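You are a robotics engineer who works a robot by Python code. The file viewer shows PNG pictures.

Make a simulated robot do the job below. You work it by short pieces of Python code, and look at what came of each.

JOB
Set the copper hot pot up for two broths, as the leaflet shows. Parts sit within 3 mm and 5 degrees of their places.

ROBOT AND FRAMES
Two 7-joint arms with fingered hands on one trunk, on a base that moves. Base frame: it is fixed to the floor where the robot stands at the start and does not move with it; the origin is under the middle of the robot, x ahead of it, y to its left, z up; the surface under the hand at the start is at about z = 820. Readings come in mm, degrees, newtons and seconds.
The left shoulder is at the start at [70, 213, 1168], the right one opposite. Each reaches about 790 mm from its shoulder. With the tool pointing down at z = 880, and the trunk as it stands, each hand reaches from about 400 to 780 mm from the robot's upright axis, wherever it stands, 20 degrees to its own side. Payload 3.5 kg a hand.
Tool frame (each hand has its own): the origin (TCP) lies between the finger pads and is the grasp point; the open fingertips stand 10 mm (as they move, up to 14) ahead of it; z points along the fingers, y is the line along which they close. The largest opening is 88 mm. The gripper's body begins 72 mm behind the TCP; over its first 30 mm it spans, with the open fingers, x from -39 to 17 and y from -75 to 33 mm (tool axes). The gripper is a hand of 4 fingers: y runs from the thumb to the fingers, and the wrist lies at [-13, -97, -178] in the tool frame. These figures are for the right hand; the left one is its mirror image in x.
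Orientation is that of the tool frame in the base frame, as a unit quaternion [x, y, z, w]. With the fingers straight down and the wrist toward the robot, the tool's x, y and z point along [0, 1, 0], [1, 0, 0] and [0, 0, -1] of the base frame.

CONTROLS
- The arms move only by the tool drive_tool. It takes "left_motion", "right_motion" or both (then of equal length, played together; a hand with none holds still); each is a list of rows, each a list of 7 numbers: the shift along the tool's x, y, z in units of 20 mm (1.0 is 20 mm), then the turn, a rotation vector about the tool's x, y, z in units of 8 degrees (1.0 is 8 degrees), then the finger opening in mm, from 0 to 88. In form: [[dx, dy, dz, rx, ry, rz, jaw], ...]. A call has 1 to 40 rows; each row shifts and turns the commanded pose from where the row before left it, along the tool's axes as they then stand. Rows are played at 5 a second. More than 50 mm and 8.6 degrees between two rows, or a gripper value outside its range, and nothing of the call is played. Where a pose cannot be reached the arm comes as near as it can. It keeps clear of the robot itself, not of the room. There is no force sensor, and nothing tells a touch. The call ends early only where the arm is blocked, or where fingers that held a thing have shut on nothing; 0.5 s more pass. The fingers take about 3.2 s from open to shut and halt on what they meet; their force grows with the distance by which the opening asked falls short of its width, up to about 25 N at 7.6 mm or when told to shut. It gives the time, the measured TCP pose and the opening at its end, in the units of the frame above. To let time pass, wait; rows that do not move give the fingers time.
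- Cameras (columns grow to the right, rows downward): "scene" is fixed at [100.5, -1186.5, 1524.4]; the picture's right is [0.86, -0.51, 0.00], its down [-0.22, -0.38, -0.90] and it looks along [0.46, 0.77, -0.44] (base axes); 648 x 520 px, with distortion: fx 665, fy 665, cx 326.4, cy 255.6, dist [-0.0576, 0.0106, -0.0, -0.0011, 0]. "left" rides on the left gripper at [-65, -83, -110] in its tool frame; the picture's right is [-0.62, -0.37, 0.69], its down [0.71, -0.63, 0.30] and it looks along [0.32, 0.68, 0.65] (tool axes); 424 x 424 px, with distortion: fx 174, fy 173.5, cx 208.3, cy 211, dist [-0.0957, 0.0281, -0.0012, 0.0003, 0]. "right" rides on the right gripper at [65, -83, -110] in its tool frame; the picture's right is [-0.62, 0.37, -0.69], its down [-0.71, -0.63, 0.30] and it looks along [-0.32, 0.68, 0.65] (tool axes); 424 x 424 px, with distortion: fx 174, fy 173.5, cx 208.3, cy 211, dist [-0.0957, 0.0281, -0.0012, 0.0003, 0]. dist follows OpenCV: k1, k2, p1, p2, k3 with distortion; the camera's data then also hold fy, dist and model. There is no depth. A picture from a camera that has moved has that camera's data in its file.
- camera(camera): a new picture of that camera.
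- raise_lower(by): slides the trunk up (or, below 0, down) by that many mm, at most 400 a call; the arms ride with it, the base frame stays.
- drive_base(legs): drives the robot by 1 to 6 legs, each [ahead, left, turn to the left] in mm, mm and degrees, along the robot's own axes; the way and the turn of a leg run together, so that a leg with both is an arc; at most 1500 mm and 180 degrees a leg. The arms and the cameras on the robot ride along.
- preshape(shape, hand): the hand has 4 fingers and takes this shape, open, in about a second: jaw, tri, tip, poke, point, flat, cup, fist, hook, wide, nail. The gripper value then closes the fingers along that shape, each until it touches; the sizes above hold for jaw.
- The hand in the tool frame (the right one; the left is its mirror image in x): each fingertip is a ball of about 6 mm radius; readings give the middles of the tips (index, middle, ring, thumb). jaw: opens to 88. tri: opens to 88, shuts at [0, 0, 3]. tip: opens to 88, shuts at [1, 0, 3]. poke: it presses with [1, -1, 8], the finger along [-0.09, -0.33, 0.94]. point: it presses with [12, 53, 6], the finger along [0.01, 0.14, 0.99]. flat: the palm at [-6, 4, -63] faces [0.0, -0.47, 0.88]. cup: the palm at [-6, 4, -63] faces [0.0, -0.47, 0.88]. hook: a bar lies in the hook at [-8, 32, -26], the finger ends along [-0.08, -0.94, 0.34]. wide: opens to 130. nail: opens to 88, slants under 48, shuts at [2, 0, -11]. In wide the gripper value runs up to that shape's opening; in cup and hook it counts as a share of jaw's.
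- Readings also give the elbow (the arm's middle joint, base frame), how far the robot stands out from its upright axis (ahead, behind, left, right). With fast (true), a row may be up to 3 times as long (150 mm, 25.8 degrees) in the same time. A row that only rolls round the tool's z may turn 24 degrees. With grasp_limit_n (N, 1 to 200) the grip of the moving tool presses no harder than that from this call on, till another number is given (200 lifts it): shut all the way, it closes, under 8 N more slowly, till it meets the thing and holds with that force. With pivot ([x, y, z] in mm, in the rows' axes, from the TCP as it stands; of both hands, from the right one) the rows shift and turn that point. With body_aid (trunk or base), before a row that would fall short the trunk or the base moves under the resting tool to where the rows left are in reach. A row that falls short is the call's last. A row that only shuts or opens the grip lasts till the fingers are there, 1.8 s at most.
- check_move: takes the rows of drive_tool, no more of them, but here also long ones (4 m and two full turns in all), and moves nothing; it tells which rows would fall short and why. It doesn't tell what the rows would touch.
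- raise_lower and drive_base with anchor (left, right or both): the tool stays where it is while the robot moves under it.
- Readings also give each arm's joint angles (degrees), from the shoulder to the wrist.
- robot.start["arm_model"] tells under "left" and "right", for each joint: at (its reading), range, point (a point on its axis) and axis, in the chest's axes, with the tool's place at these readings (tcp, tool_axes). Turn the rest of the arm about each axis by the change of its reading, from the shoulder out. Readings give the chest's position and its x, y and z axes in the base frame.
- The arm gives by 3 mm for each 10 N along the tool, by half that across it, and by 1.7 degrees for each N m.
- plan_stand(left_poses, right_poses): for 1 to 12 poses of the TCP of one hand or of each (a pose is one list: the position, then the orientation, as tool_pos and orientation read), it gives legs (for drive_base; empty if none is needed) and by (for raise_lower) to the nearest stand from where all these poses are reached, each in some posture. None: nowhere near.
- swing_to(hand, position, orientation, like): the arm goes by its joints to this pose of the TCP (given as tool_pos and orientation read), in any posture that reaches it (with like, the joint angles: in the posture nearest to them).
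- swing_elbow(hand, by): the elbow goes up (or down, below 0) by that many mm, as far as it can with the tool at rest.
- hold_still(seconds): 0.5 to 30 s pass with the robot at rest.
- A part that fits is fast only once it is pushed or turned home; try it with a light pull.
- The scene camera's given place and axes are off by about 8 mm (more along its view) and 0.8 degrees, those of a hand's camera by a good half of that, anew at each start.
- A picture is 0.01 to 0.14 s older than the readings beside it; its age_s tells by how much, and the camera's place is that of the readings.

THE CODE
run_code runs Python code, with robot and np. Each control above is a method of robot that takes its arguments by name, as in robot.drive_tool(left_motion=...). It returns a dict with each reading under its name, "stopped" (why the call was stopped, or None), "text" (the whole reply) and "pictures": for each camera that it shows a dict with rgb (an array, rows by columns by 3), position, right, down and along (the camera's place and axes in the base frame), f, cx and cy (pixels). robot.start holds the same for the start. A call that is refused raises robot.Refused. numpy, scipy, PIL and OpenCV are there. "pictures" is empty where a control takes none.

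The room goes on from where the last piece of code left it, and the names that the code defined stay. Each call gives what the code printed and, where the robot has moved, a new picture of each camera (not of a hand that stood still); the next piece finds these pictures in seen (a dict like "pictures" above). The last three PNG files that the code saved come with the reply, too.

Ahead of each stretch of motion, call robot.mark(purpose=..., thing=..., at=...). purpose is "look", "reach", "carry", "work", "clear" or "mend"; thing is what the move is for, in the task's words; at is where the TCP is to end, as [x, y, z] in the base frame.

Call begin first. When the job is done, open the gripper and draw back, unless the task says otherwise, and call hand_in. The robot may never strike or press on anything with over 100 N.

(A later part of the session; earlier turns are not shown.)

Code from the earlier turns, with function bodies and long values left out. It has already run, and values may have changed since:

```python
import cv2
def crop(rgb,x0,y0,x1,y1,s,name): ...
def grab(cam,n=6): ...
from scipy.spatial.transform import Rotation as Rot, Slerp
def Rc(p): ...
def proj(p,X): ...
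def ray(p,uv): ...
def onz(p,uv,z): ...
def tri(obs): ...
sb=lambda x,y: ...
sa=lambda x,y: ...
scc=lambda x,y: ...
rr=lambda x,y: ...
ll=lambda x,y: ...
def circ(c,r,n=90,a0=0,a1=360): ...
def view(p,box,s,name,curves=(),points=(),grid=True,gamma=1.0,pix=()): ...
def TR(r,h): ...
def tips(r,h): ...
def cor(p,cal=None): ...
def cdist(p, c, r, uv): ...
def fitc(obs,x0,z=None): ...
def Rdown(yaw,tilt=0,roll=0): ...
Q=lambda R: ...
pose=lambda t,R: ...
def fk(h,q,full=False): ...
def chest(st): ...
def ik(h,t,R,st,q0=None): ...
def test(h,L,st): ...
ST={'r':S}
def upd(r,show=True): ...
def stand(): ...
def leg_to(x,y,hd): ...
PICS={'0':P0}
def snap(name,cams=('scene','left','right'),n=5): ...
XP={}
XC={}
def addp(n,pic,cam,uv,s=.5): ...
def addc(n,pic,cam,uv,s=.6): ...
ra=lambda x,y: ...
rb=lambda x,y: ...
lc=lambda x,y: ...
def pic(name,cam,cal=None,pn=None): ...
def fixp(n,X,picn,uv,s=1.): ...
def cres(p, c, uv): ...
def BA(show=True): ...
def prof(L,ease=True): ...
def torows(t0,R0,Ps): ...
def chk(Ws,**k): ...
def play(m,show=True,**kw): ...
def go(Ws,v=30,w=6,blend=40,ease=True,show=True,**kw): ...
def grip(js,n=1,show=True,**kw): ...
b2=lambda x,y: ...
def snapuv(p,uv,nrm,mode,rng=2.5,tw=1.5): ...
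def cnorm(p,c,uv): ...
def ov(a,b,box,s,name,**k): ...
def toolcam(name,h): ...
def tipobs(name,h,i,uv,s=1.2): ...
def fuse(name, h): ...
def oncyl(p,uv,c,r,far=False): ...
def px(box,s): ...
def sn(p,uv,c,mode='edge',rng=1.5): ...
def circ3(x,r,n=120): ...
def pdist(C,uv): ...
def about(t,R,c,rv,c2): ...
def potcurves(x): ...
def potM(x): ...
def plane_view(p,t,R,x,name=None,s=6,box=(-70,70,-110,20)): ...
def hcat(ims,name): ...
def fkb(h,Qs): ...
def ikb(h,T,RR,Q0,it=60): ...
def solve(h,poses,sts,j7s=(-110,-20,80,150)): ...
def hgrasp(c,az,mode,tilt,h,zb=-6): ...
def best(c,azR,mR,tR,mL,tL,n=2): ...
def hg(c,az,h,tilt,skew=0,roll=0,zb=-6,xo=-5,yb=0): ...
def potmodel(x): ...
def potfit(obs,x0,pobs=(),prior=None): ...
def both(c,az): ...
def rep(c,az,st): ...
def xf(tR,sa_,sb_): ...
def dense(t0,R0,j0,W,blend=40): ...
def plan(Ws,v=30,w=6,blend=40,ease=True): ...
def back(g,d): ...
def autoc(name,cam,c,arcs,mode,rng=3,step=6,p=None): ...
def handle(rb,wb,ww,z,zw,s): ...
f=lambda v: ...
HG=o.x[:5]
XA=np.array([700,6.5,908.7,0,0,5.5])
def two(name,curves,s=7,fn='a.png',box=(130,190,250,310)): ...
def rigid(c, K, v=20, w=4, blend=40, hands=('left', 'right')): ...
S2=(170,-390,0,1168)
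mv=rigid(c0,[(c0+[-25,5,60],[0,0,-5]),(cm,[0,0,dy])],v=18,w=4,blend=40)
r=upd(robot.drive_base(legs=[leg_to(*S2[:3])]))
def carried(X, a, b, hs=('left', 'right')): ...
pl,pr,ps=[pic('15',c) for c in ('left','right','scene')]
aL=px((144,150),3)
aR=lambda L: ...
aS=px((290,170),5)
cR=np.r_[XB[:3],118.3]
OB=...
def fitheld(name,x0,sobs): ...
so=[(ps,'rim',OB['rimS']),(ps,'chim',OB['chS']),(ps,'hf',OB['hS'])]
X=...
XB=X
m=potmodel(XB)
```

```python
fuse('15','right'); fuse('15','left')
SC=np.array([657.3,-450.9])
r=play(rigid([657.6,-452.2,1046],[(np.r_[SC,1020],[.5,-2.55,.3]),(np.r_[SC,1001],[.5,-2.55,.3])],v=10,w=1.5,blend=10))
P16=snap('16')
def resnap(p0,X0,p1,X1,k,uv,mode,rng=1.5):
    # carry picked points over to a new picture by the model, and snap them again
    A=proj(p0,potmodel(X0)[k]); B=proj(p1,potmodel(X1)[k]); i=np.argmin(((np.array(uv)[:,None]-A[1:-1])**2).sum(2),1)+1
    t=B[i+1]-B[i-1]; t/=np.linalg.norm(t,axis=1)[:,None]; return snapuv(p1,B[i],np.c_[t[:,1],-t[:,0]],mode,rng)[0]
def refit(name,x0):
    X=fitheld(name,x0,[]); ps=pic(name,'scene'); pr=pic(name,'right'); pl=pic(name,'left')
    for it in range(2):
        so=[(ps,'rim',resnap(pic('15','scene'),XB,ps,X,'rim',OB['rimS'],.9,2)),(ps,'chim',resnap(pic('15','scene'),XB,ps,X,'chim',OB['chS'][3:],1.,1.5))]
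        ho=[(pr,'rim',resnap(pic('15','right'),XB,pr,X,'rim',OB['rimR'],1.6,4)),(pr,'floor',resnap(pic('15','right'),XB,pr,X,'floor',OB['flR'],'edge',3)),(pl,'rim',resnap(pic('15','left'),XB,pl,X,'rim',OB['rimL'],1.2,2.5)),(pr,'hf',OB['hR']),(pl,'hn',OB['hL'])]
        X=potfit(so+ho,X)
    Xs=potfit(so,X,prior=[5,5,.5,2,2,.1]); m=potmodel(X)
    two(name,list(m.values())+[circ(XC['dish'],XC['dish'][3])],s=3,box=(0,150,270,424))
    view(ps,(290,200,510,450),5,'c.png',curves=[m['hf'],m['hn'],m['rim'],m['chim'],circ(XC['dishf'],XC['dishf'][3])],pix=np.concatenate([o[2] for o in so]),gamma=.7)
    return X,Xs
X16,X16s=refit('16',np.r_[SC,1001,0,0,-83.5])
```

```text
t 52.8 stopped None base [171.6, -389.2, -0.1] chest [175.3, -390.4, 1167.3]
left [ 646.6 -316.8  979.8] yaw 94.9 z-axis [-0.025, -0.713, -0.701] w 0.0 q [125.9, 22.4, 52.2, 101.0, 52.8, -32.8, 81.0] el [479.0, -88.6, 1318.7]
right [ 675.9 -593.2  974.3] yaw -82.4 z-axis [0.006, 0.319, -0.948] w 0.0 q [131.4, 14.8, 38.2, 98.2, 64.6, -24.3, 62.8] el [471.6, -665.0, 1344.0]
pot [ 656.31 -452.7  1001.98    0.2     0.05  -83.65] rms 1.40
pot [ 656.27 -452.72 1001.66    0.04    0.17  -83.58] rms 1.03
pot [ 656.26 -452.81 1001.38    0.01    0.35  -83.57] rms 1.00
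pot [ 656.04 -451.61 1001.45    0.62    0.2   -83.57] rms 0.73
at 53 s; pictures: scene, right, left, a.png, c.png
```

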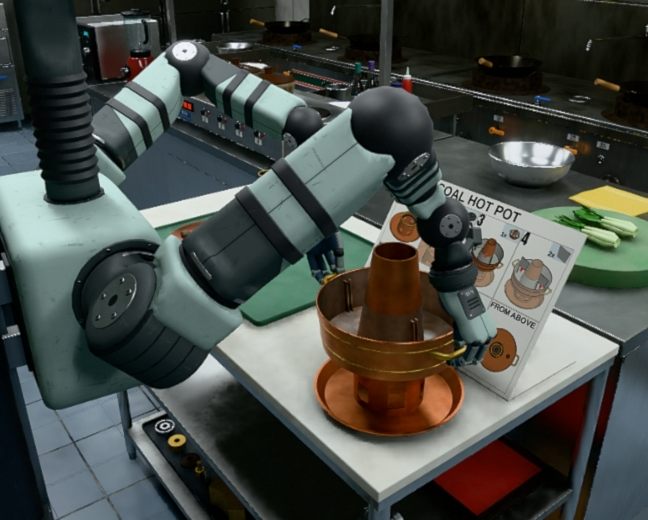

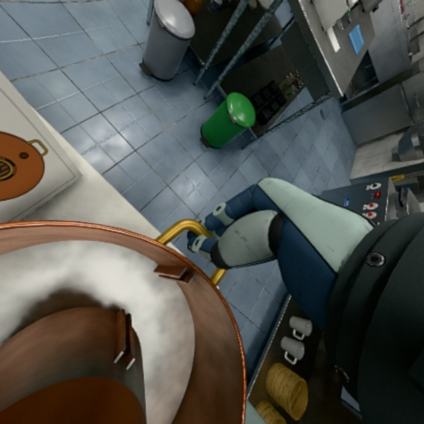

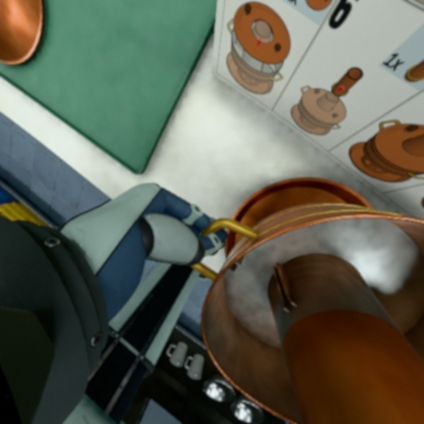

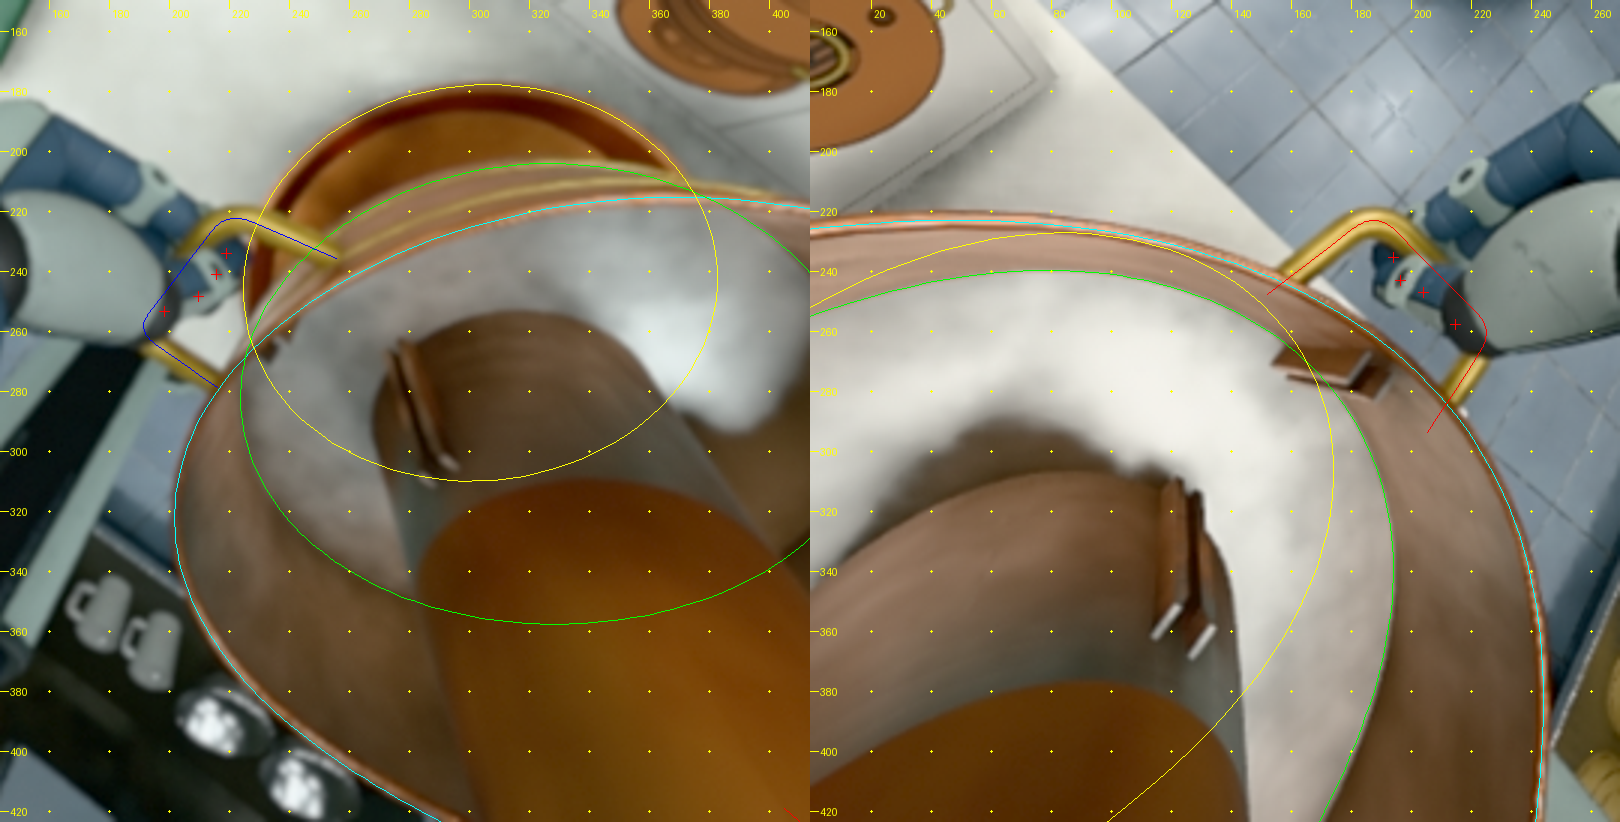

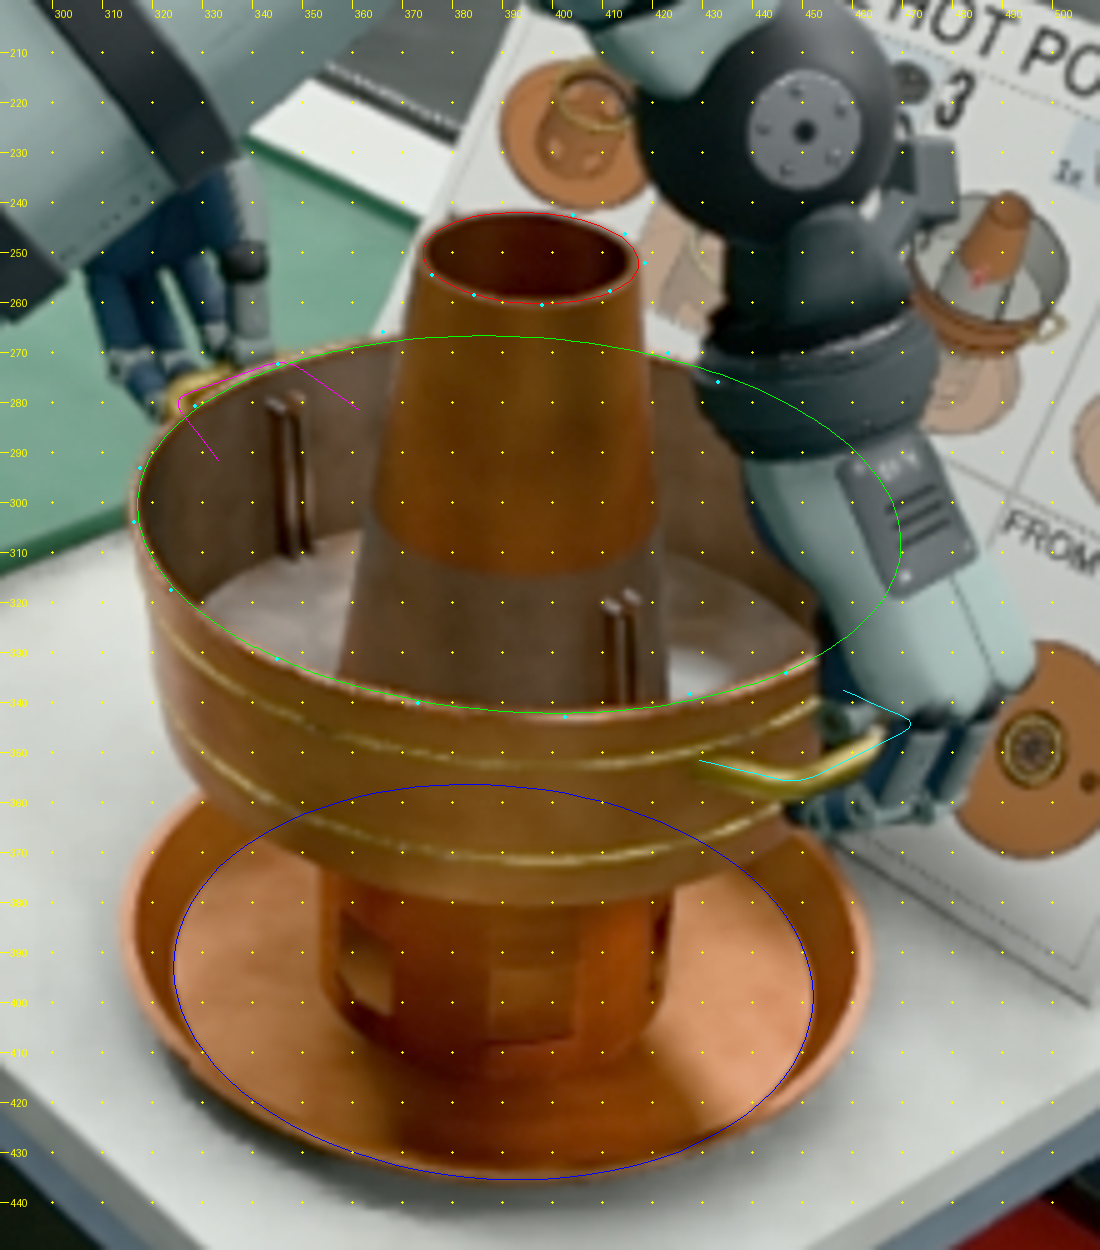

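```python
fuse('16','right'); fuse('16','left')
r=play(rigid([656.1,-452.2,1001.4],[(np.r_[SC,997],[0,0,0]),(np.r_[SC,977.5],[0,0,0])],v=4,w=1.5,blend=2)); print(r['right_fingertips'],r['left_fingertips'])
P17=snap('17')
X17,X17s=refit('17',np.r_[SC,979,0,0,-83.5])
for h in ('left','right'): print(toolcam('17',h)[0]-toolcam('16',h)[0])
```

```text
t 54.6 stopped None base [171.6, -389.2, -0.1] chest [175.6, -390.4, 1167.4]
left [ 646.  -315.7  957. ] yaw 95.0 z-axis [-0.022, -0.713, -0.701] w 0.0 q [123.0, 22.2, 51.0, 100.8, 51.1, -29.9, 80.7] el [486.8, -89.1, 1306.5]
right [ 676.4 -588.9  950.8] yaw -82.4 z-axis [0.006, 0.319, -0.948] w 0.0 q [128.3, 14.5, 37.7, 98.1, 62.9, -21.6, 64.4] el [476.7, -663.3, 1330.9]
[[4.7, 2.0, 1.8], [-8.2, -0.2, 0.0], [-22.7, -0.8, -1.1], [-0.6, -4.4, 1.1]] [[-5.8, 4.1, 3.0], [8.4, -1.7, -0.2], [22.6, 4.0, -0.2], [-0.3, -0.1, 0.7]]
pot [ 658.52 -450.84  977.38    0.75   -0.41  -83.76] rms 1.57
pot [ 658.93 -450.73  977.74    0.61   -0.46  -83.69] rms 0.88
pot [ 658.92 -450.74  977.73    0.61   -0.46  -83.7 ] rms 0.89
pot [ 657.79 -450.    977.78    0.8    -0.02  -83.7 ] rms 0.74
[  2.36   1.14 -24.5 ]
[  2.79   2.71 -24.62]
at 55 s; pictures: scene, right, left, a.png, c.png
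```

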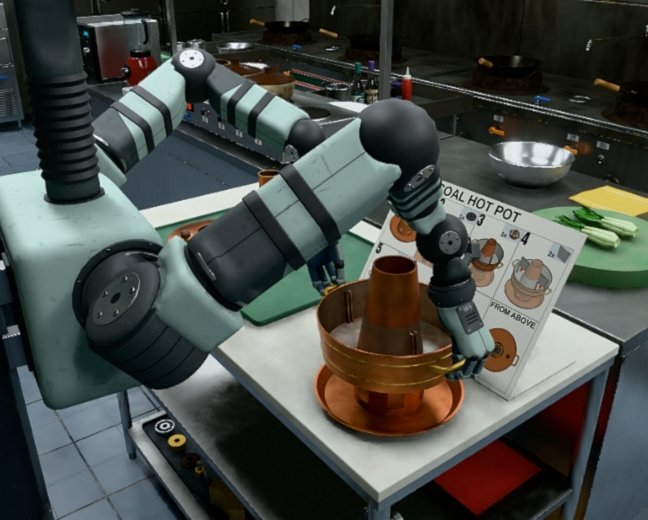

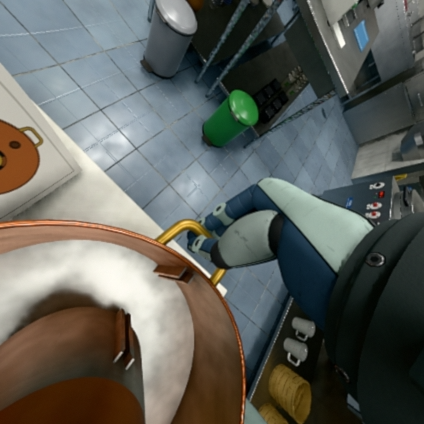

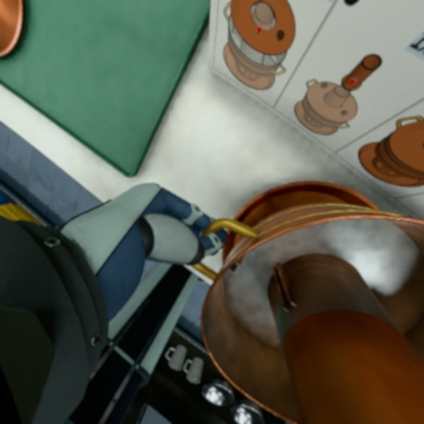

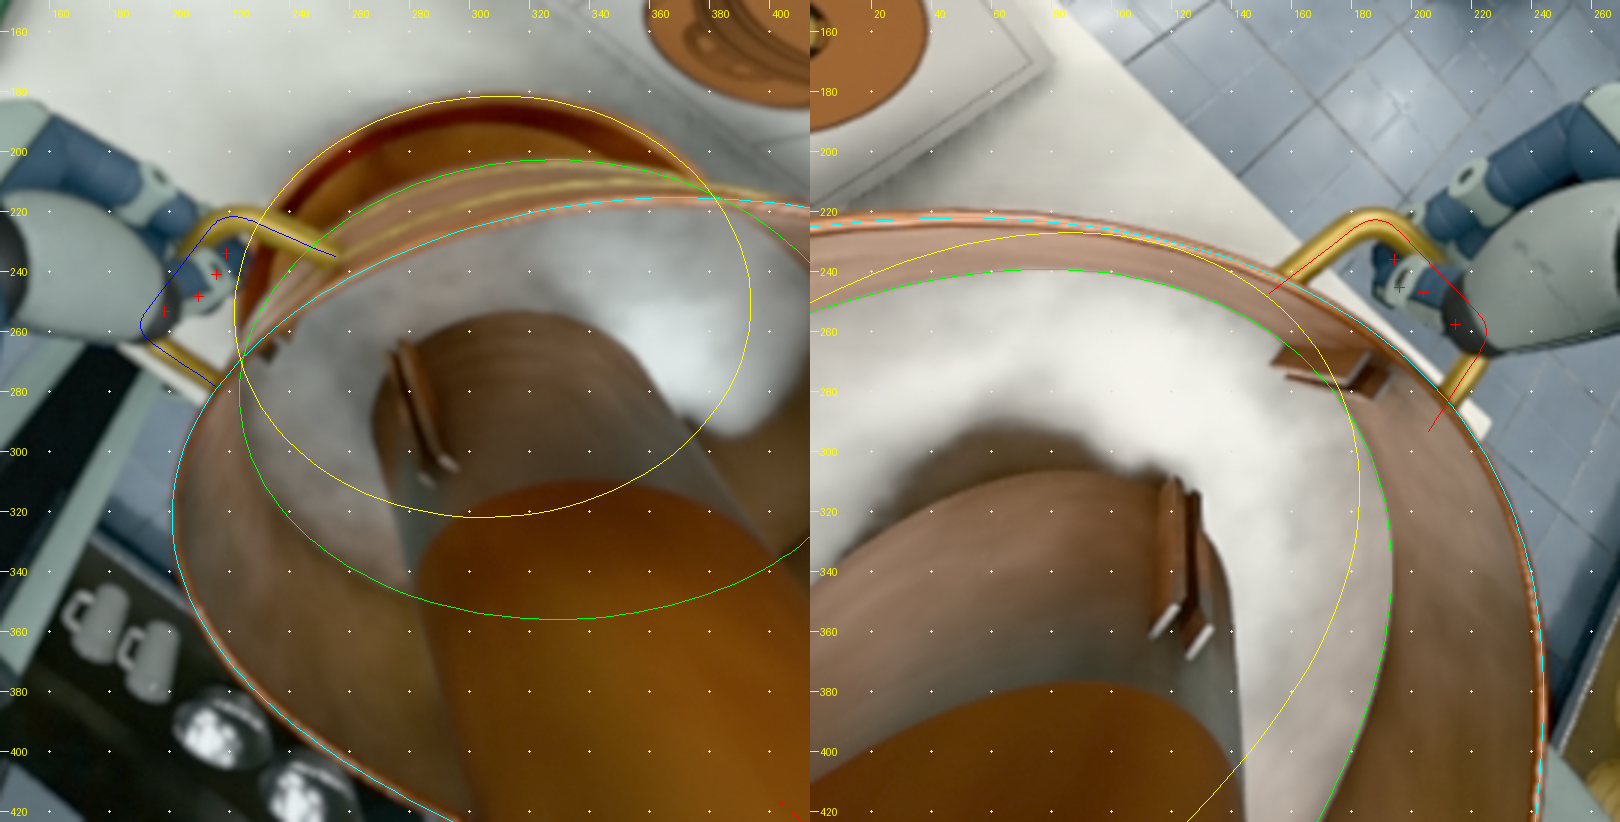

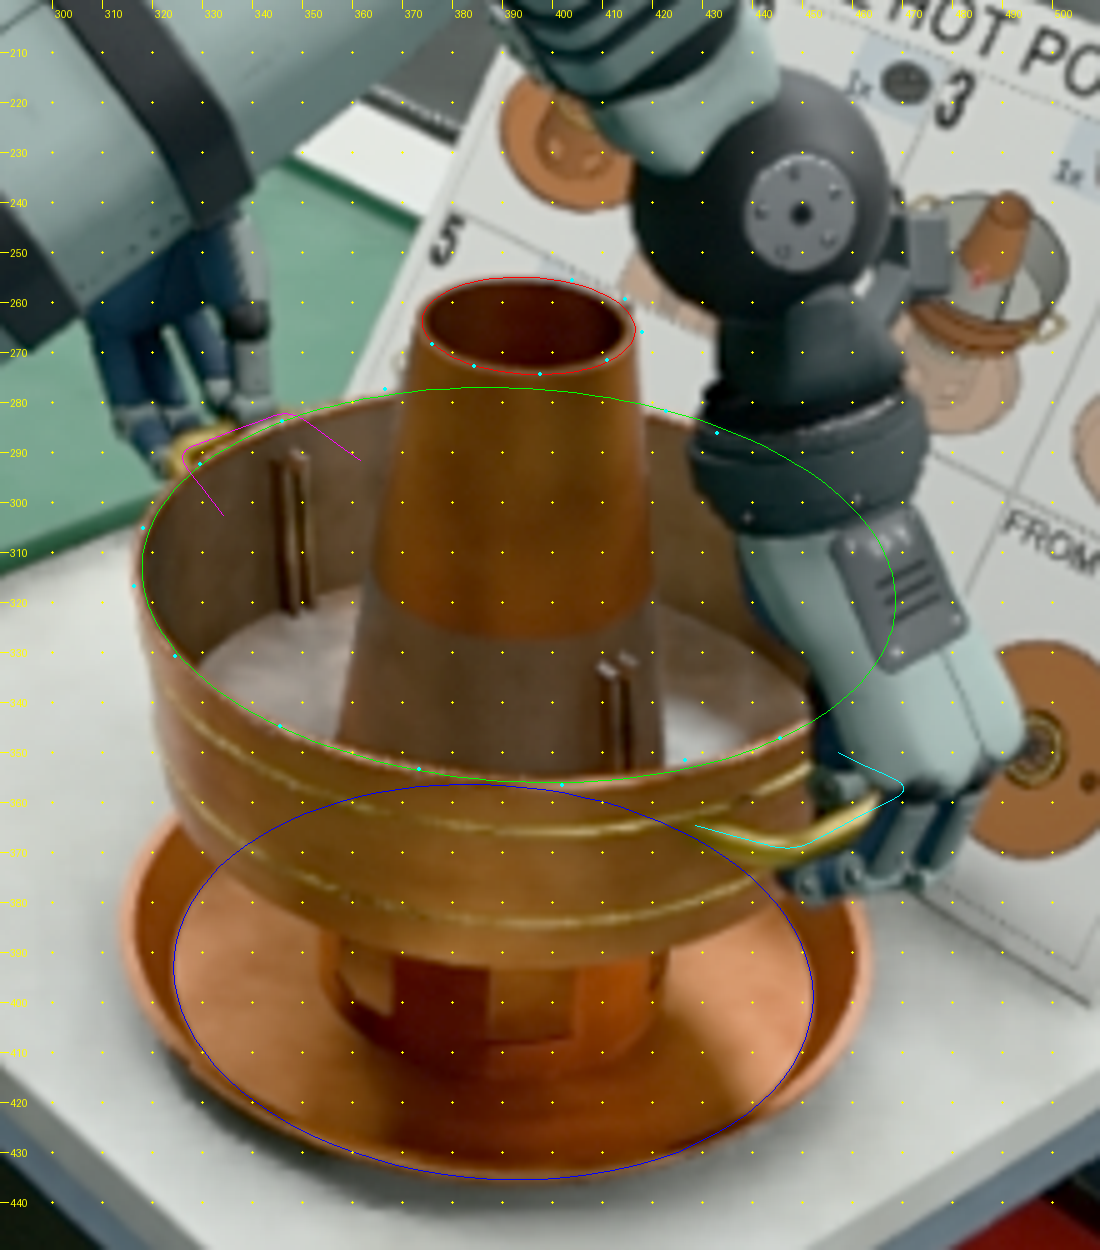

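```python
fuse('17','right'); fuse('17','left')
r=play(rigid([658,-450.5,977.7],[([657.4,-450.7,973.5],[0,0,0])],v=2.5)); print(r['right_fingertips'],r['left_fingertips'])
P18=snap('18')
X18,X18s=refit('18',np.r_[SC,976,0,0,-83.5])
for h in ('left','right'): print(toolcam('18',h)[0]-toolcam('17',h)[0])
def shift(a,b,cam,box):
    x0,y0,x1,y1=box; g=lambda n:cv2.cvtColor(PICS[n][cam]['rgb'],cv2.COLOR_RGB2GRAY).astype(np.float32)
    Wm=np.float32([[1,0,x0],[0,1,y0]]); cc,Wm=cv2.findTransformECC(g(a)[y0:y1,x0:x1],g(b),Wm,cv2.MOTION_TRANSLATION,(3,100,1e-6),None,3); return (Wm[:,2]-[x0,y0]).round(2),round(cc,3)
print('chimney',shift('17','18','scene',(376,258,414,278)),'dish',shift('7','18','scene',(320,410,450,440)))
```

```text
t 55.9 stopped None base [171.7, -389.2, -0.1] chest [173.7, -391.6, 1168.3]
left [ 647.9 -316.5  954. ] yaw 94.6 z-axis [-0.02, -0.714, -0.7] w 0.0 q [122.6, 22.2, 50.9, 100.9, 50.7, -29.3, 80.8] el [488.4, -92.1, 1303.5]
right [ 677.1 -591.   948.9] yaw -82.3 z-axis [0.01, 0.319, -0.948] w 0.0 q [128.0, 14.4, 37.6, 98.0, 62.8, -21.3, 64.5] el [479.5, -661.3, 1330.4]
[[4.7, 2.0, 1.8], [-7.7, -0.2, 1.6], [-22.7, -2.3, -1.1], [-0.1, -2.6, 1.6]] [[-5.3, 3.8, 3.8], [10.3, -2.3, 1.8], [22.5, 3.6, 0.0], [0.3, -0.2, 0.3]]
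pot [ 658.28 -451.38  974.98    0.18   -0.38  -83.88] rms 1.65
pot [ 658.93 -450.91  975.9    -0.32    0.07  -83.6 ] rms 1.21
pot [ 658.99 -450.87  976.19   -0.37    0.21  -83.55] rms 1.21
pot [ 657.54 -448.73  976.24    0.31    0.22  -83.55] rms 0.76
[ 0.56 -0.15 -2.84]
[-0.27 -0.76 -0.99]
chimney (array([-0.33,  0.47]), 0.976) dish (array([ 1.66, -0.15]), 0.811)
at 56 s; pictures: scene, a.png, c.png
```

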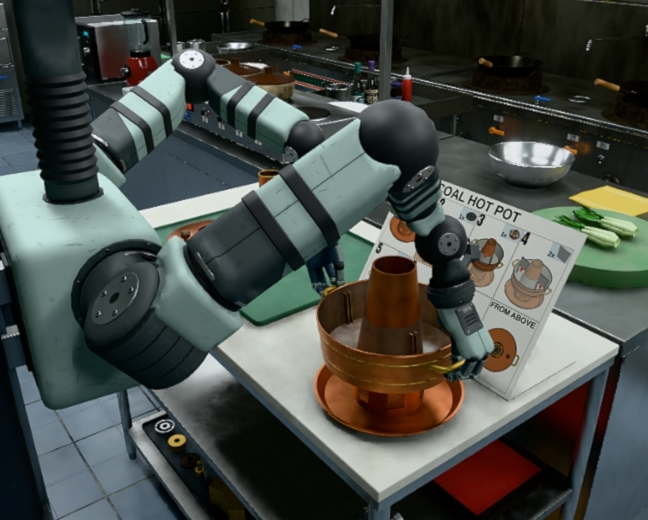

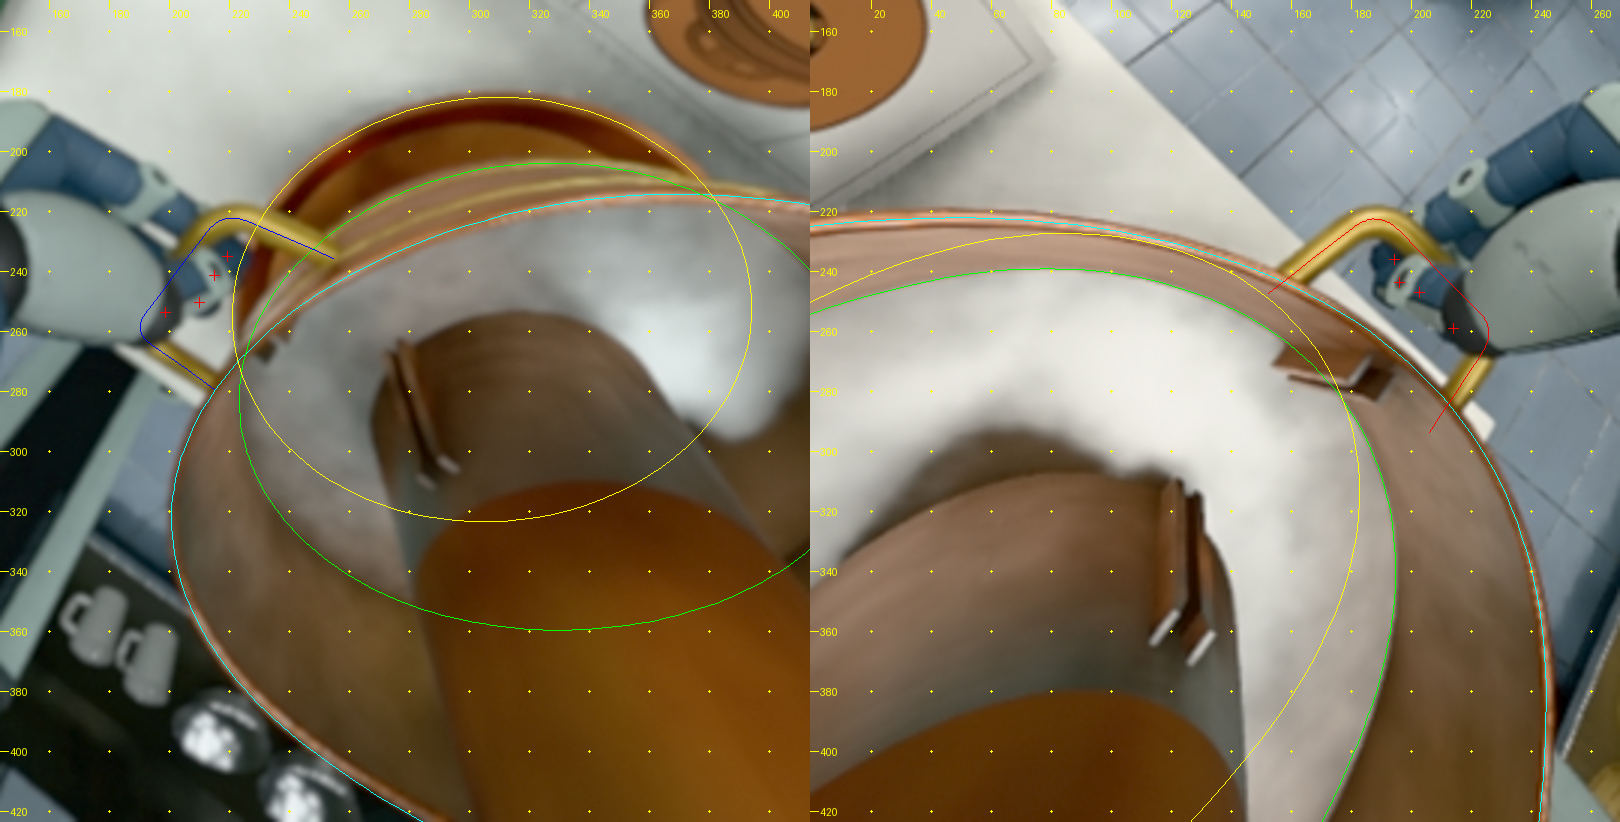

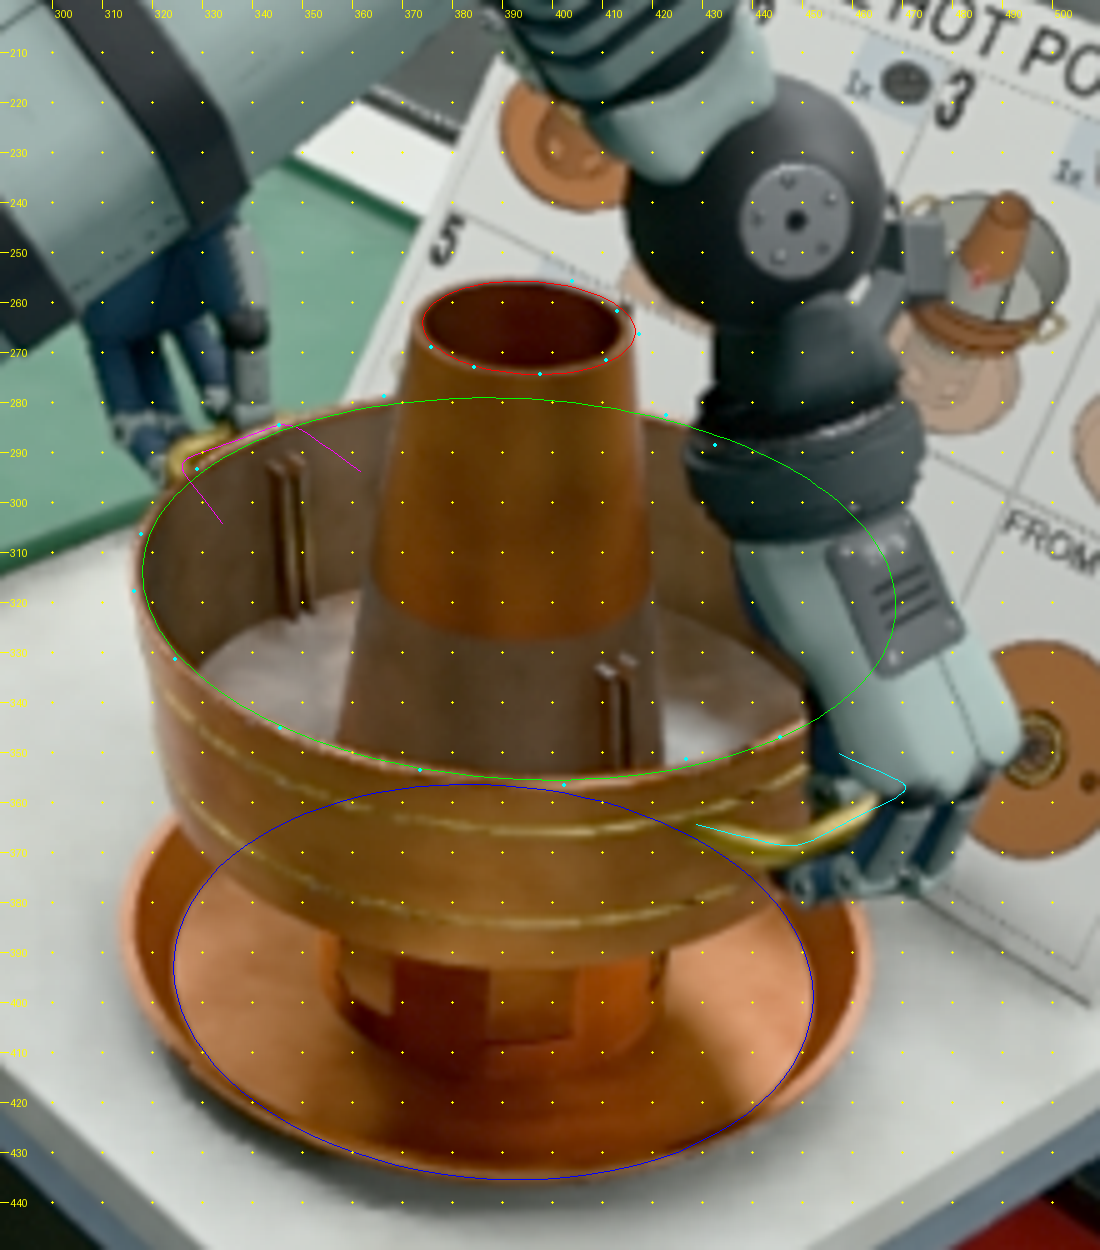

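```python
for n in ('div1L','div1R','div2L','div2R','div2BL','div2BR'): print(n,XP[n])
def search(h,poses,sts,n=4,j7s=(-60,20,90)):
    R_=[solve(h,[(np.array(t,float),R)]*len(sts),sts,j7s) for t,R in poses]; s=np.min([r[1] for r in R_],0)
    for i in np.argsort(-s)[:n]: print(np.round(sts[i]),[round(r[1][i]) for r in R_],[round(r[0][i][3]) for r in R_])
sts=[(148-.108*(y+20),y,hd,1168) for y in range(-260,161,30) for hd in range(-70,61,10)]
PS=[([879,232,875],Rdown(7.6)),([879,232,980],Rdown(7.6)),([893,134,875],Rdown(7.6)),([649,-377,959],Rdown(6.4)),([649,-377,1060],Rdown(6.4)),([667,-539,959],Rdown(6.4)),([667,-539,1060],Rdown(6.4))]
search('left',PS,sts); print(); search('right',PS,sts)
```

```text
div1L [874.36 272.21 883.88]
div1R [883.46 208.   883.82]
div2L [888.19 174.88 883.81]
div2R [896.5  109.03 883.72]
div2BL [886.64 165.78 826.11]
div2BR [894.86 116.97 823.99]
[ 167. -200.  -50. 1168.] [34, 20, 32, 19, 15, 17, 15] [44, 43, 68, 125, 123, 80, 78]
[ 161. -140.  -60. 1168.] [20, 21, 22, 23, 14, 20, 17] [56, 57, 75, 121, 119, 73, 72]
[ 158. -110.  -60. 1168.] [19, 20, 23, 29, 18, 16, 12] [64, 65, 78, 114, 112, 59, 59]
[ 171. -230.  -50. 1168.] [30, 28, 31, 12, 11, 20, 19] [32, 35, 62, 132, 130, 90, 89]

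[ 142.   40.   30. 1168.] [17, 19, 42, 17, 15, 29, 25] [27, 33, 47, 108, 105, 55, 56]
[ 138.   70.   40. 1168.] [44, 42, 53, 5, 4, 29, 26] [57, 61, 71, 97, 94, 34, 32]
[ 142.   40.   40. 1168.] [39, 39, 50, 3, 3, 23, 20] [49, 55, 66, 105, 102, 47, 45]
[ 151.  -50.   40. 1168.] [10, 19, 40, 2, 3, 8, 7] [12, 30, 50, 125, 122, 84, 81]
at 56 s; pictures: none, as the robot has not moved
```

```python
robot.mark(purpose='clear',thing='pot',at=[660,-610,1110])
r=grip({'right':19,'left':18},1)
P19=snap('19')
tR,RR_=fuse('19','right'); tL,RL_=fuse('19','left')
XP_=np.array([658,-450.6,977,0,0,-83.6]); e2=potM(XP_)[:,0]
for h,t,R,s in (('right',tR,RR_,1),('left',tL,RL_,-1)):
    print(h,'bar in tool',R.T@(XP_[:3]+s*HG[0]*e2+[0,0,HG[3]]-t),'thumb r',s*(tips(ST['r'],h)[3]-XP_[:3])@e2,r[h+'_fingertips'])
two('19',list(potmodel(XP_).values()))
print('chimney',shift('18','19','scene',(376,258,414,278)))
```

```text
t 57.6 stopped None base [171.6, -389.3, -0.1] chest [172.6, -390.9, 1168.6]
left [ 645.1 -315.1  951.1] yaw 94.9 z-axis [-0.025, -0.711, -0.702] w 18.5 q [122.4, 22.2, 50.7, 100.8, 50.8, -29.4, 80.6] el [486.6, -86.9, 1305.3]
right [ 675.4 -592.8  946.1] yaw -82.4 z-axis [0.004, 0.32, -0.947] w 17.3 q [127.4, 14.5, 37.4, 97.9, 62.5, -21.0, 64.4] el [481.4, -663.2, 1324.4]
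right bar in tool [ -1.15  -3.08 -16.12] thumb r 127.78369746302776 [[4.9, 14.6, 2.3], [-8.7, 14.8, 3.4], [-23.1, 16.3, 0.5], [0.6, -14.8, 3.6]]
left bar in tool [  3.57  -2.   -13.4 ] thumb r 125.53736628290099 [[-4.8, 14.6, 2.8], [9.3, 14.6, 2.5], [23.2, 15.0, 0.0], [-0.1, -13.8, 2.2]]
chimney (array([0.06, 0.18]), 0.986)
at 58 s; pictures: scene, right, left, a.png
```

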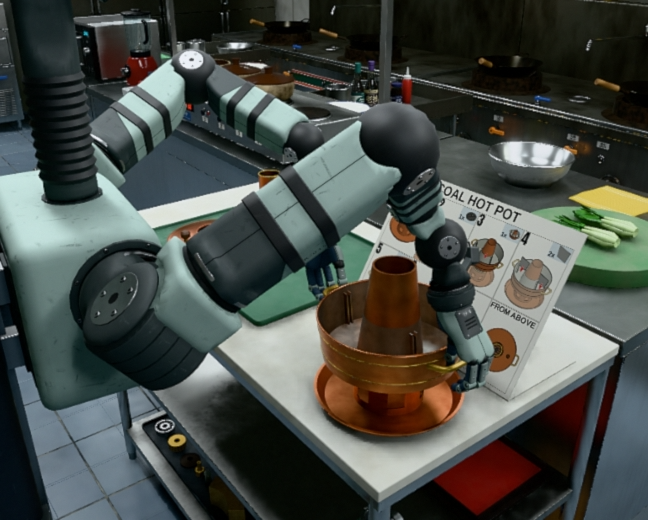

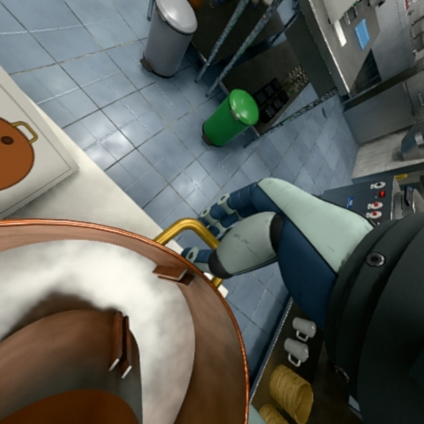

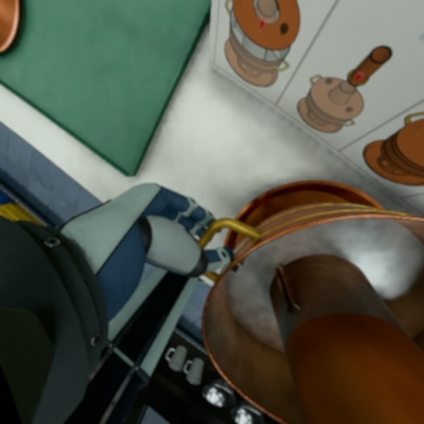

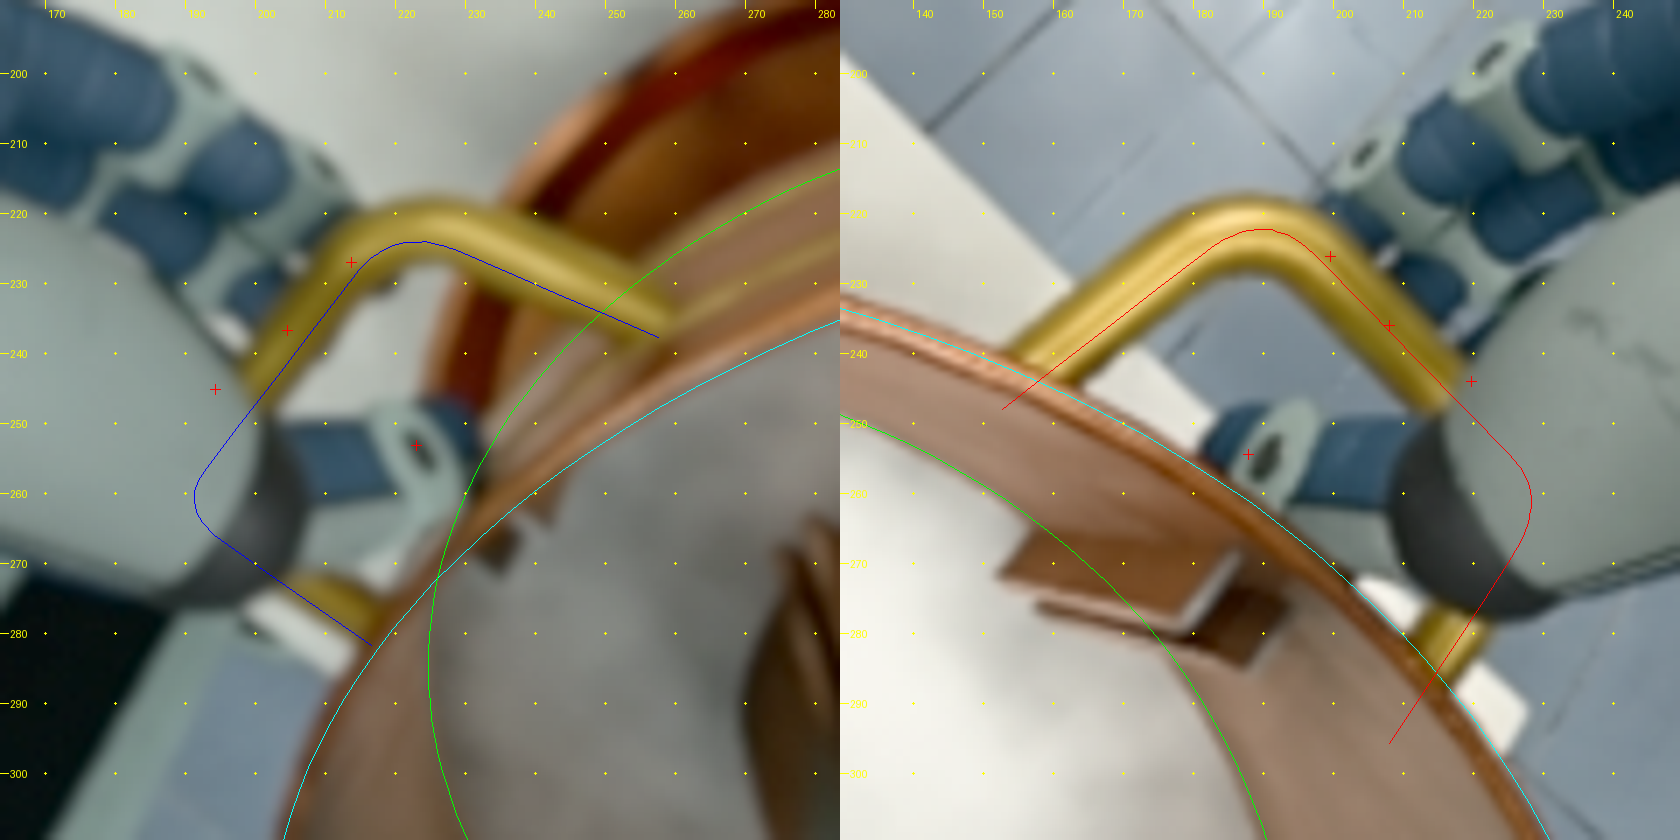

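```python
W={'right':[(tR+3.5*e2+[0,0,14],RR_,19),(tR+4*e2+[0,0,50],RR_,19)],'left':[(tL+RL_@[0,-1.5,-14],RL_,18),(tL+RL_@[0,-1.5,-50],RL_,18)]}
m1=plan(W,v=12,blend=4)
sv=ST['r']; r2=dict(sv); r2['right_tool_pos']=W['right'][-1][0]; r2['left_tool_pos']=W['left'][-1][0]; ST['r']=r2
m2=plan({'right':[([672,-605,1090],Rdown(-70,14),22),([655,-615,1115],Rdown(-25),22)],'left':[([645,-265,1070],Rdown(70,32),30),([660,-235,1100],Rdown(17),40)]},v=30,w=7.5,blend=40); ST['r']=sv
mv={k:m1[k]+m2[k] for k in m1}; print(robot.check_move(**mv)['text'])
play(mv)
P20=snap('20')
```

```text
every row is in reach
left fingertips at the last pose, as now bent (base frame): [[675.0, -236.0, 1098.0], [671.0, -222.0, 1098.0], [667.0, -210.0, 1101.0], [646.0, -240.0, 1099.0]]
right fingertips at the last pose, as now bent (base frame): [[672.0, -617.0, 1113.0], [666.0, -629.0, 1113.0], [661.0, -642.0, 1115.0], [642.0, -608.0, 1112.0]]
t 62.8 stopped None base [171.6, -389.2, -0.1] chest [171.4, -391.3, 1167.2]
left [ 658.2 -236.8 1101.1] yaw 17.2 z-axis [0.004, -0.001, -1.0] w 39.4 q [157.4, 15.6, 38.8, 117.5, 51.3, -10.4, 14.6] el [373.0, -116.7, 1428.4]
right [ 655.4 -614.8 1115.2] yaw -24.9 z-axis [0.0, 0.0, -1.0] w 21.6 q [160.4, 23.0, 34.6, 117.4, 56.5, -11.4, 10.6] el [350.6, -705.7, 1421.4]
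at 63 s; pictures: scene, right, left
```

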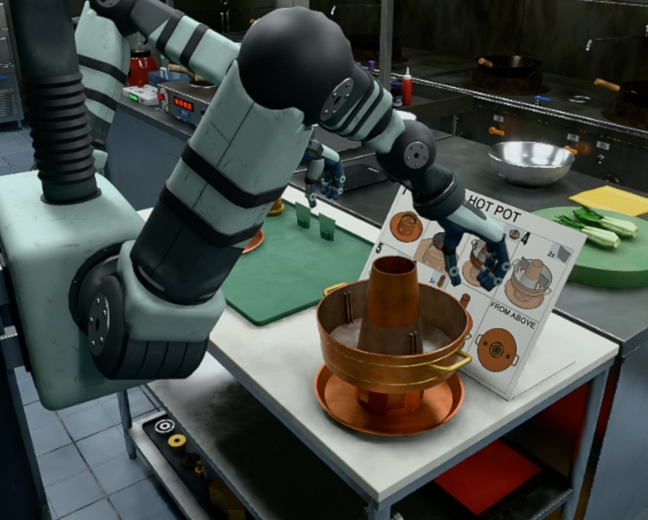

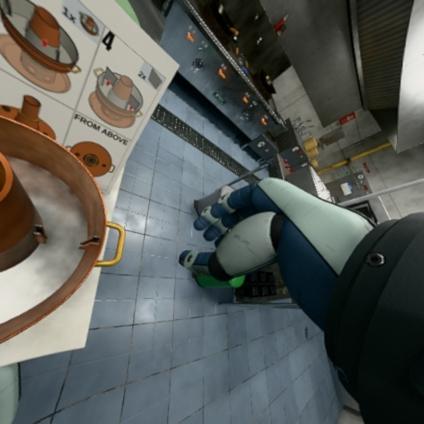

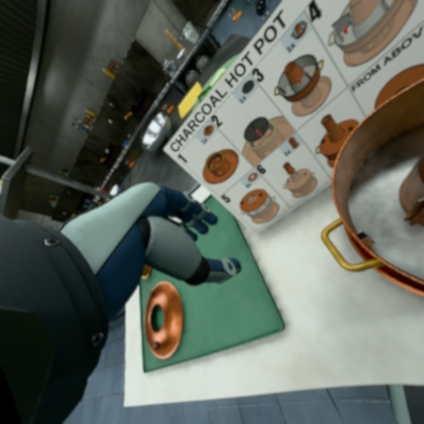

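```python
def legs_via(P):
    sv=ST['r']; L=[]
    for p in P:
        L.append(leg_to(*p)); ST['r']=dict(sv); ST['r']['robot x, y, heading']=list(p)
    ST['r']=sv; return L
def divgrasp(L,R_,xo=7,depth=9):
    c=(L+R_)/2; d=L-R_; yaw=np.degrees(np.arctan2(d[1],d[0]))-90; R=Rdown(yaw); return c+R@[xo,0,depth],R
g2=divgrasp(XP['div2L'],XP['div2R']); print(g2[0])
robot.mark(purpose='reach',thing='first divider',at=[float(v) for v in g2[0]])
upd(robot.drive_base(legs=legs_via([(154,-172,16.5),(141,45,33)])))
P21=snap('21'); fuse('21','right')
W={'right':[(g2[0]+[-10,0,130],g2[1],22),(g2[0]+[0,0,32],g2[1],22)]}
chk(W)
chk({'right':W['right']+[(g2[0],g2[1],22),(g2[0]+[0,0,90],g2[1],22),([720,-100,1080],Rdown(6.4),22),([649,-363,1060],Rdown(6.4),22),([649,-363,959],Rdown(6.4),22)]},v=50,ease=False)
chk({'right':W['right']+[(g2[0]+[0,0,90],g2[1],22),([720,-100,1120],Rdown(6.4),22),([660,-400,1135],Rdown(6.4),22),([667,-525,1135],Rdown(6.4),22),([667,-525,959],Rdown(6.4),22)]},v=50,ease=False)
```

```text
[891.47 148.9  874.77]
t 66.5 stopped None base [138.3, 53.7, 32.7] chest [139.9, 55.4, 1167.3]
left [ 463.2  451.  1101. ] yaw 50.2 z-axis [0.004, 0.001, -1.0] w 39.4 q [157.5, 15.7, 38.8, 117.8, 51.3, -10.4, 14.7] el [154.8, 392.4, 1426.4]
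right [ 666.8  132.7 1115.7] yaw 8.2 z-axis [0.0, 0.0, -1.0] w 21.6 q [160.4, 22.9, 34.7, 117.3, 56.6, -11.5, 10.6] el [460.3, -107.7, 1420.7]
13 rows; every row is in reach
right fingertips at the last pose, as now bent (base frame): [[908.0, 156.0, 904.0], [908.0, 141.0, 904.0], [911.0, 128.0, 907.0], [873.0, 146.0, 904.0]]
23 rows; every row is in reach
right fingertips at the last pose, as now bent (base frame): [[666.0, -357.0, 956.0], [666.0, -372.0, 956.0], [669.0, -384.0, 959.0], [632.0, -366.0, 956.0]]
26 rows; right hand would fall short: row 22, 23 (row 22: joint 1, 5 at its end (1 is at the shoulder); short by 25.0 mm and 0.0 degrees; another posture of the arm reaches the last pose; with body_aid the robot looks for a place from which the rows are in reach)
right fingertips at the last pose, as now bent (base frame): [[684.0, -519.0, 956.0], [685.0, -534.0, 956.0], [687.0, -547.0, 959.0], [650.0, -528.0, 956.0]]
at 66 s; pictures: scene, right, left
```

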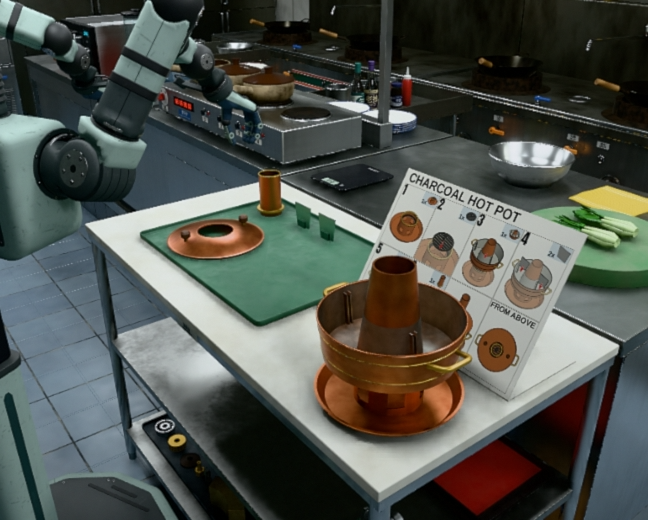

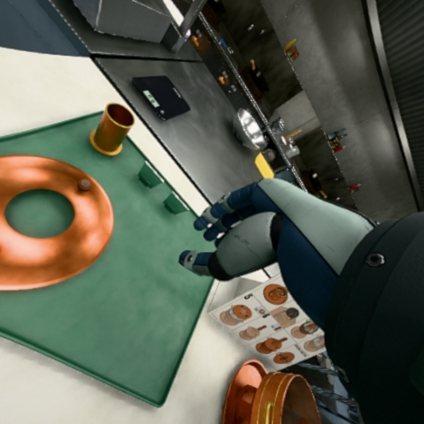

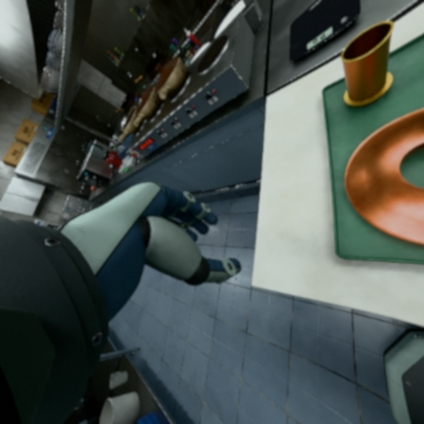

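```python
r=go(W,v=32,blend=60); print(r['right_fingertips'])
P22=snap('22',('scene','right'))
t,R=toolcam('22','right'); print(t)
dp=[XP[n] for n in ('div1L','div1R','div2L','div2R','div2BL','div2BR')]
view(pic('22','right'),(60,110,250,300),6,'a.png',points=dp+list(t+np.array(r['right_fingertips'])@R.T),gamma=.7)
view(pic('22','scene'),(280,160,370,250),12,'b.png',points=dp+list(tips(r,'right')),gamma=.7)
view(pic('22','scene'),(300,240,490,450),6,'c.png',curves=potcurves(XP_)+[potmodel(XP_)['hf'],potmodel(XP_)['hn']],gamma=.7)
```

```text
t 69.4 stopped None base [138.3, 53.6, 32.7] chest [140.6, 54.8, 1168.1]
left [ 463.6  450.8 1101. ] yaw 50.2 z-axis [0.004, 0.001, -1.0] w 39.4 q [157.7, 15.7, 38.9, 118.0, 51.4, -10.4, 14.8] el [154.8, 392.4, 1426.4]
right [890.4 150.4 908.1] yaw 7.4 z-axis [0.0, 0.0, -1.0] w 21.6 q [110.1, 18.1, 21.6, 59.7, 30.7, -8.1, -9.4] el [586.1, -5.0, 1237.6]
[[4.6, 17.4, 3.3], [-8.7, 16.0, 3.7], [-23.2, 16.9, -0.1], [-0.3, -17.5, 2.7]]
[891.48 149.02 906.56]
at 69 s; pictures: scene, right, a.png, b.png, c.png
```

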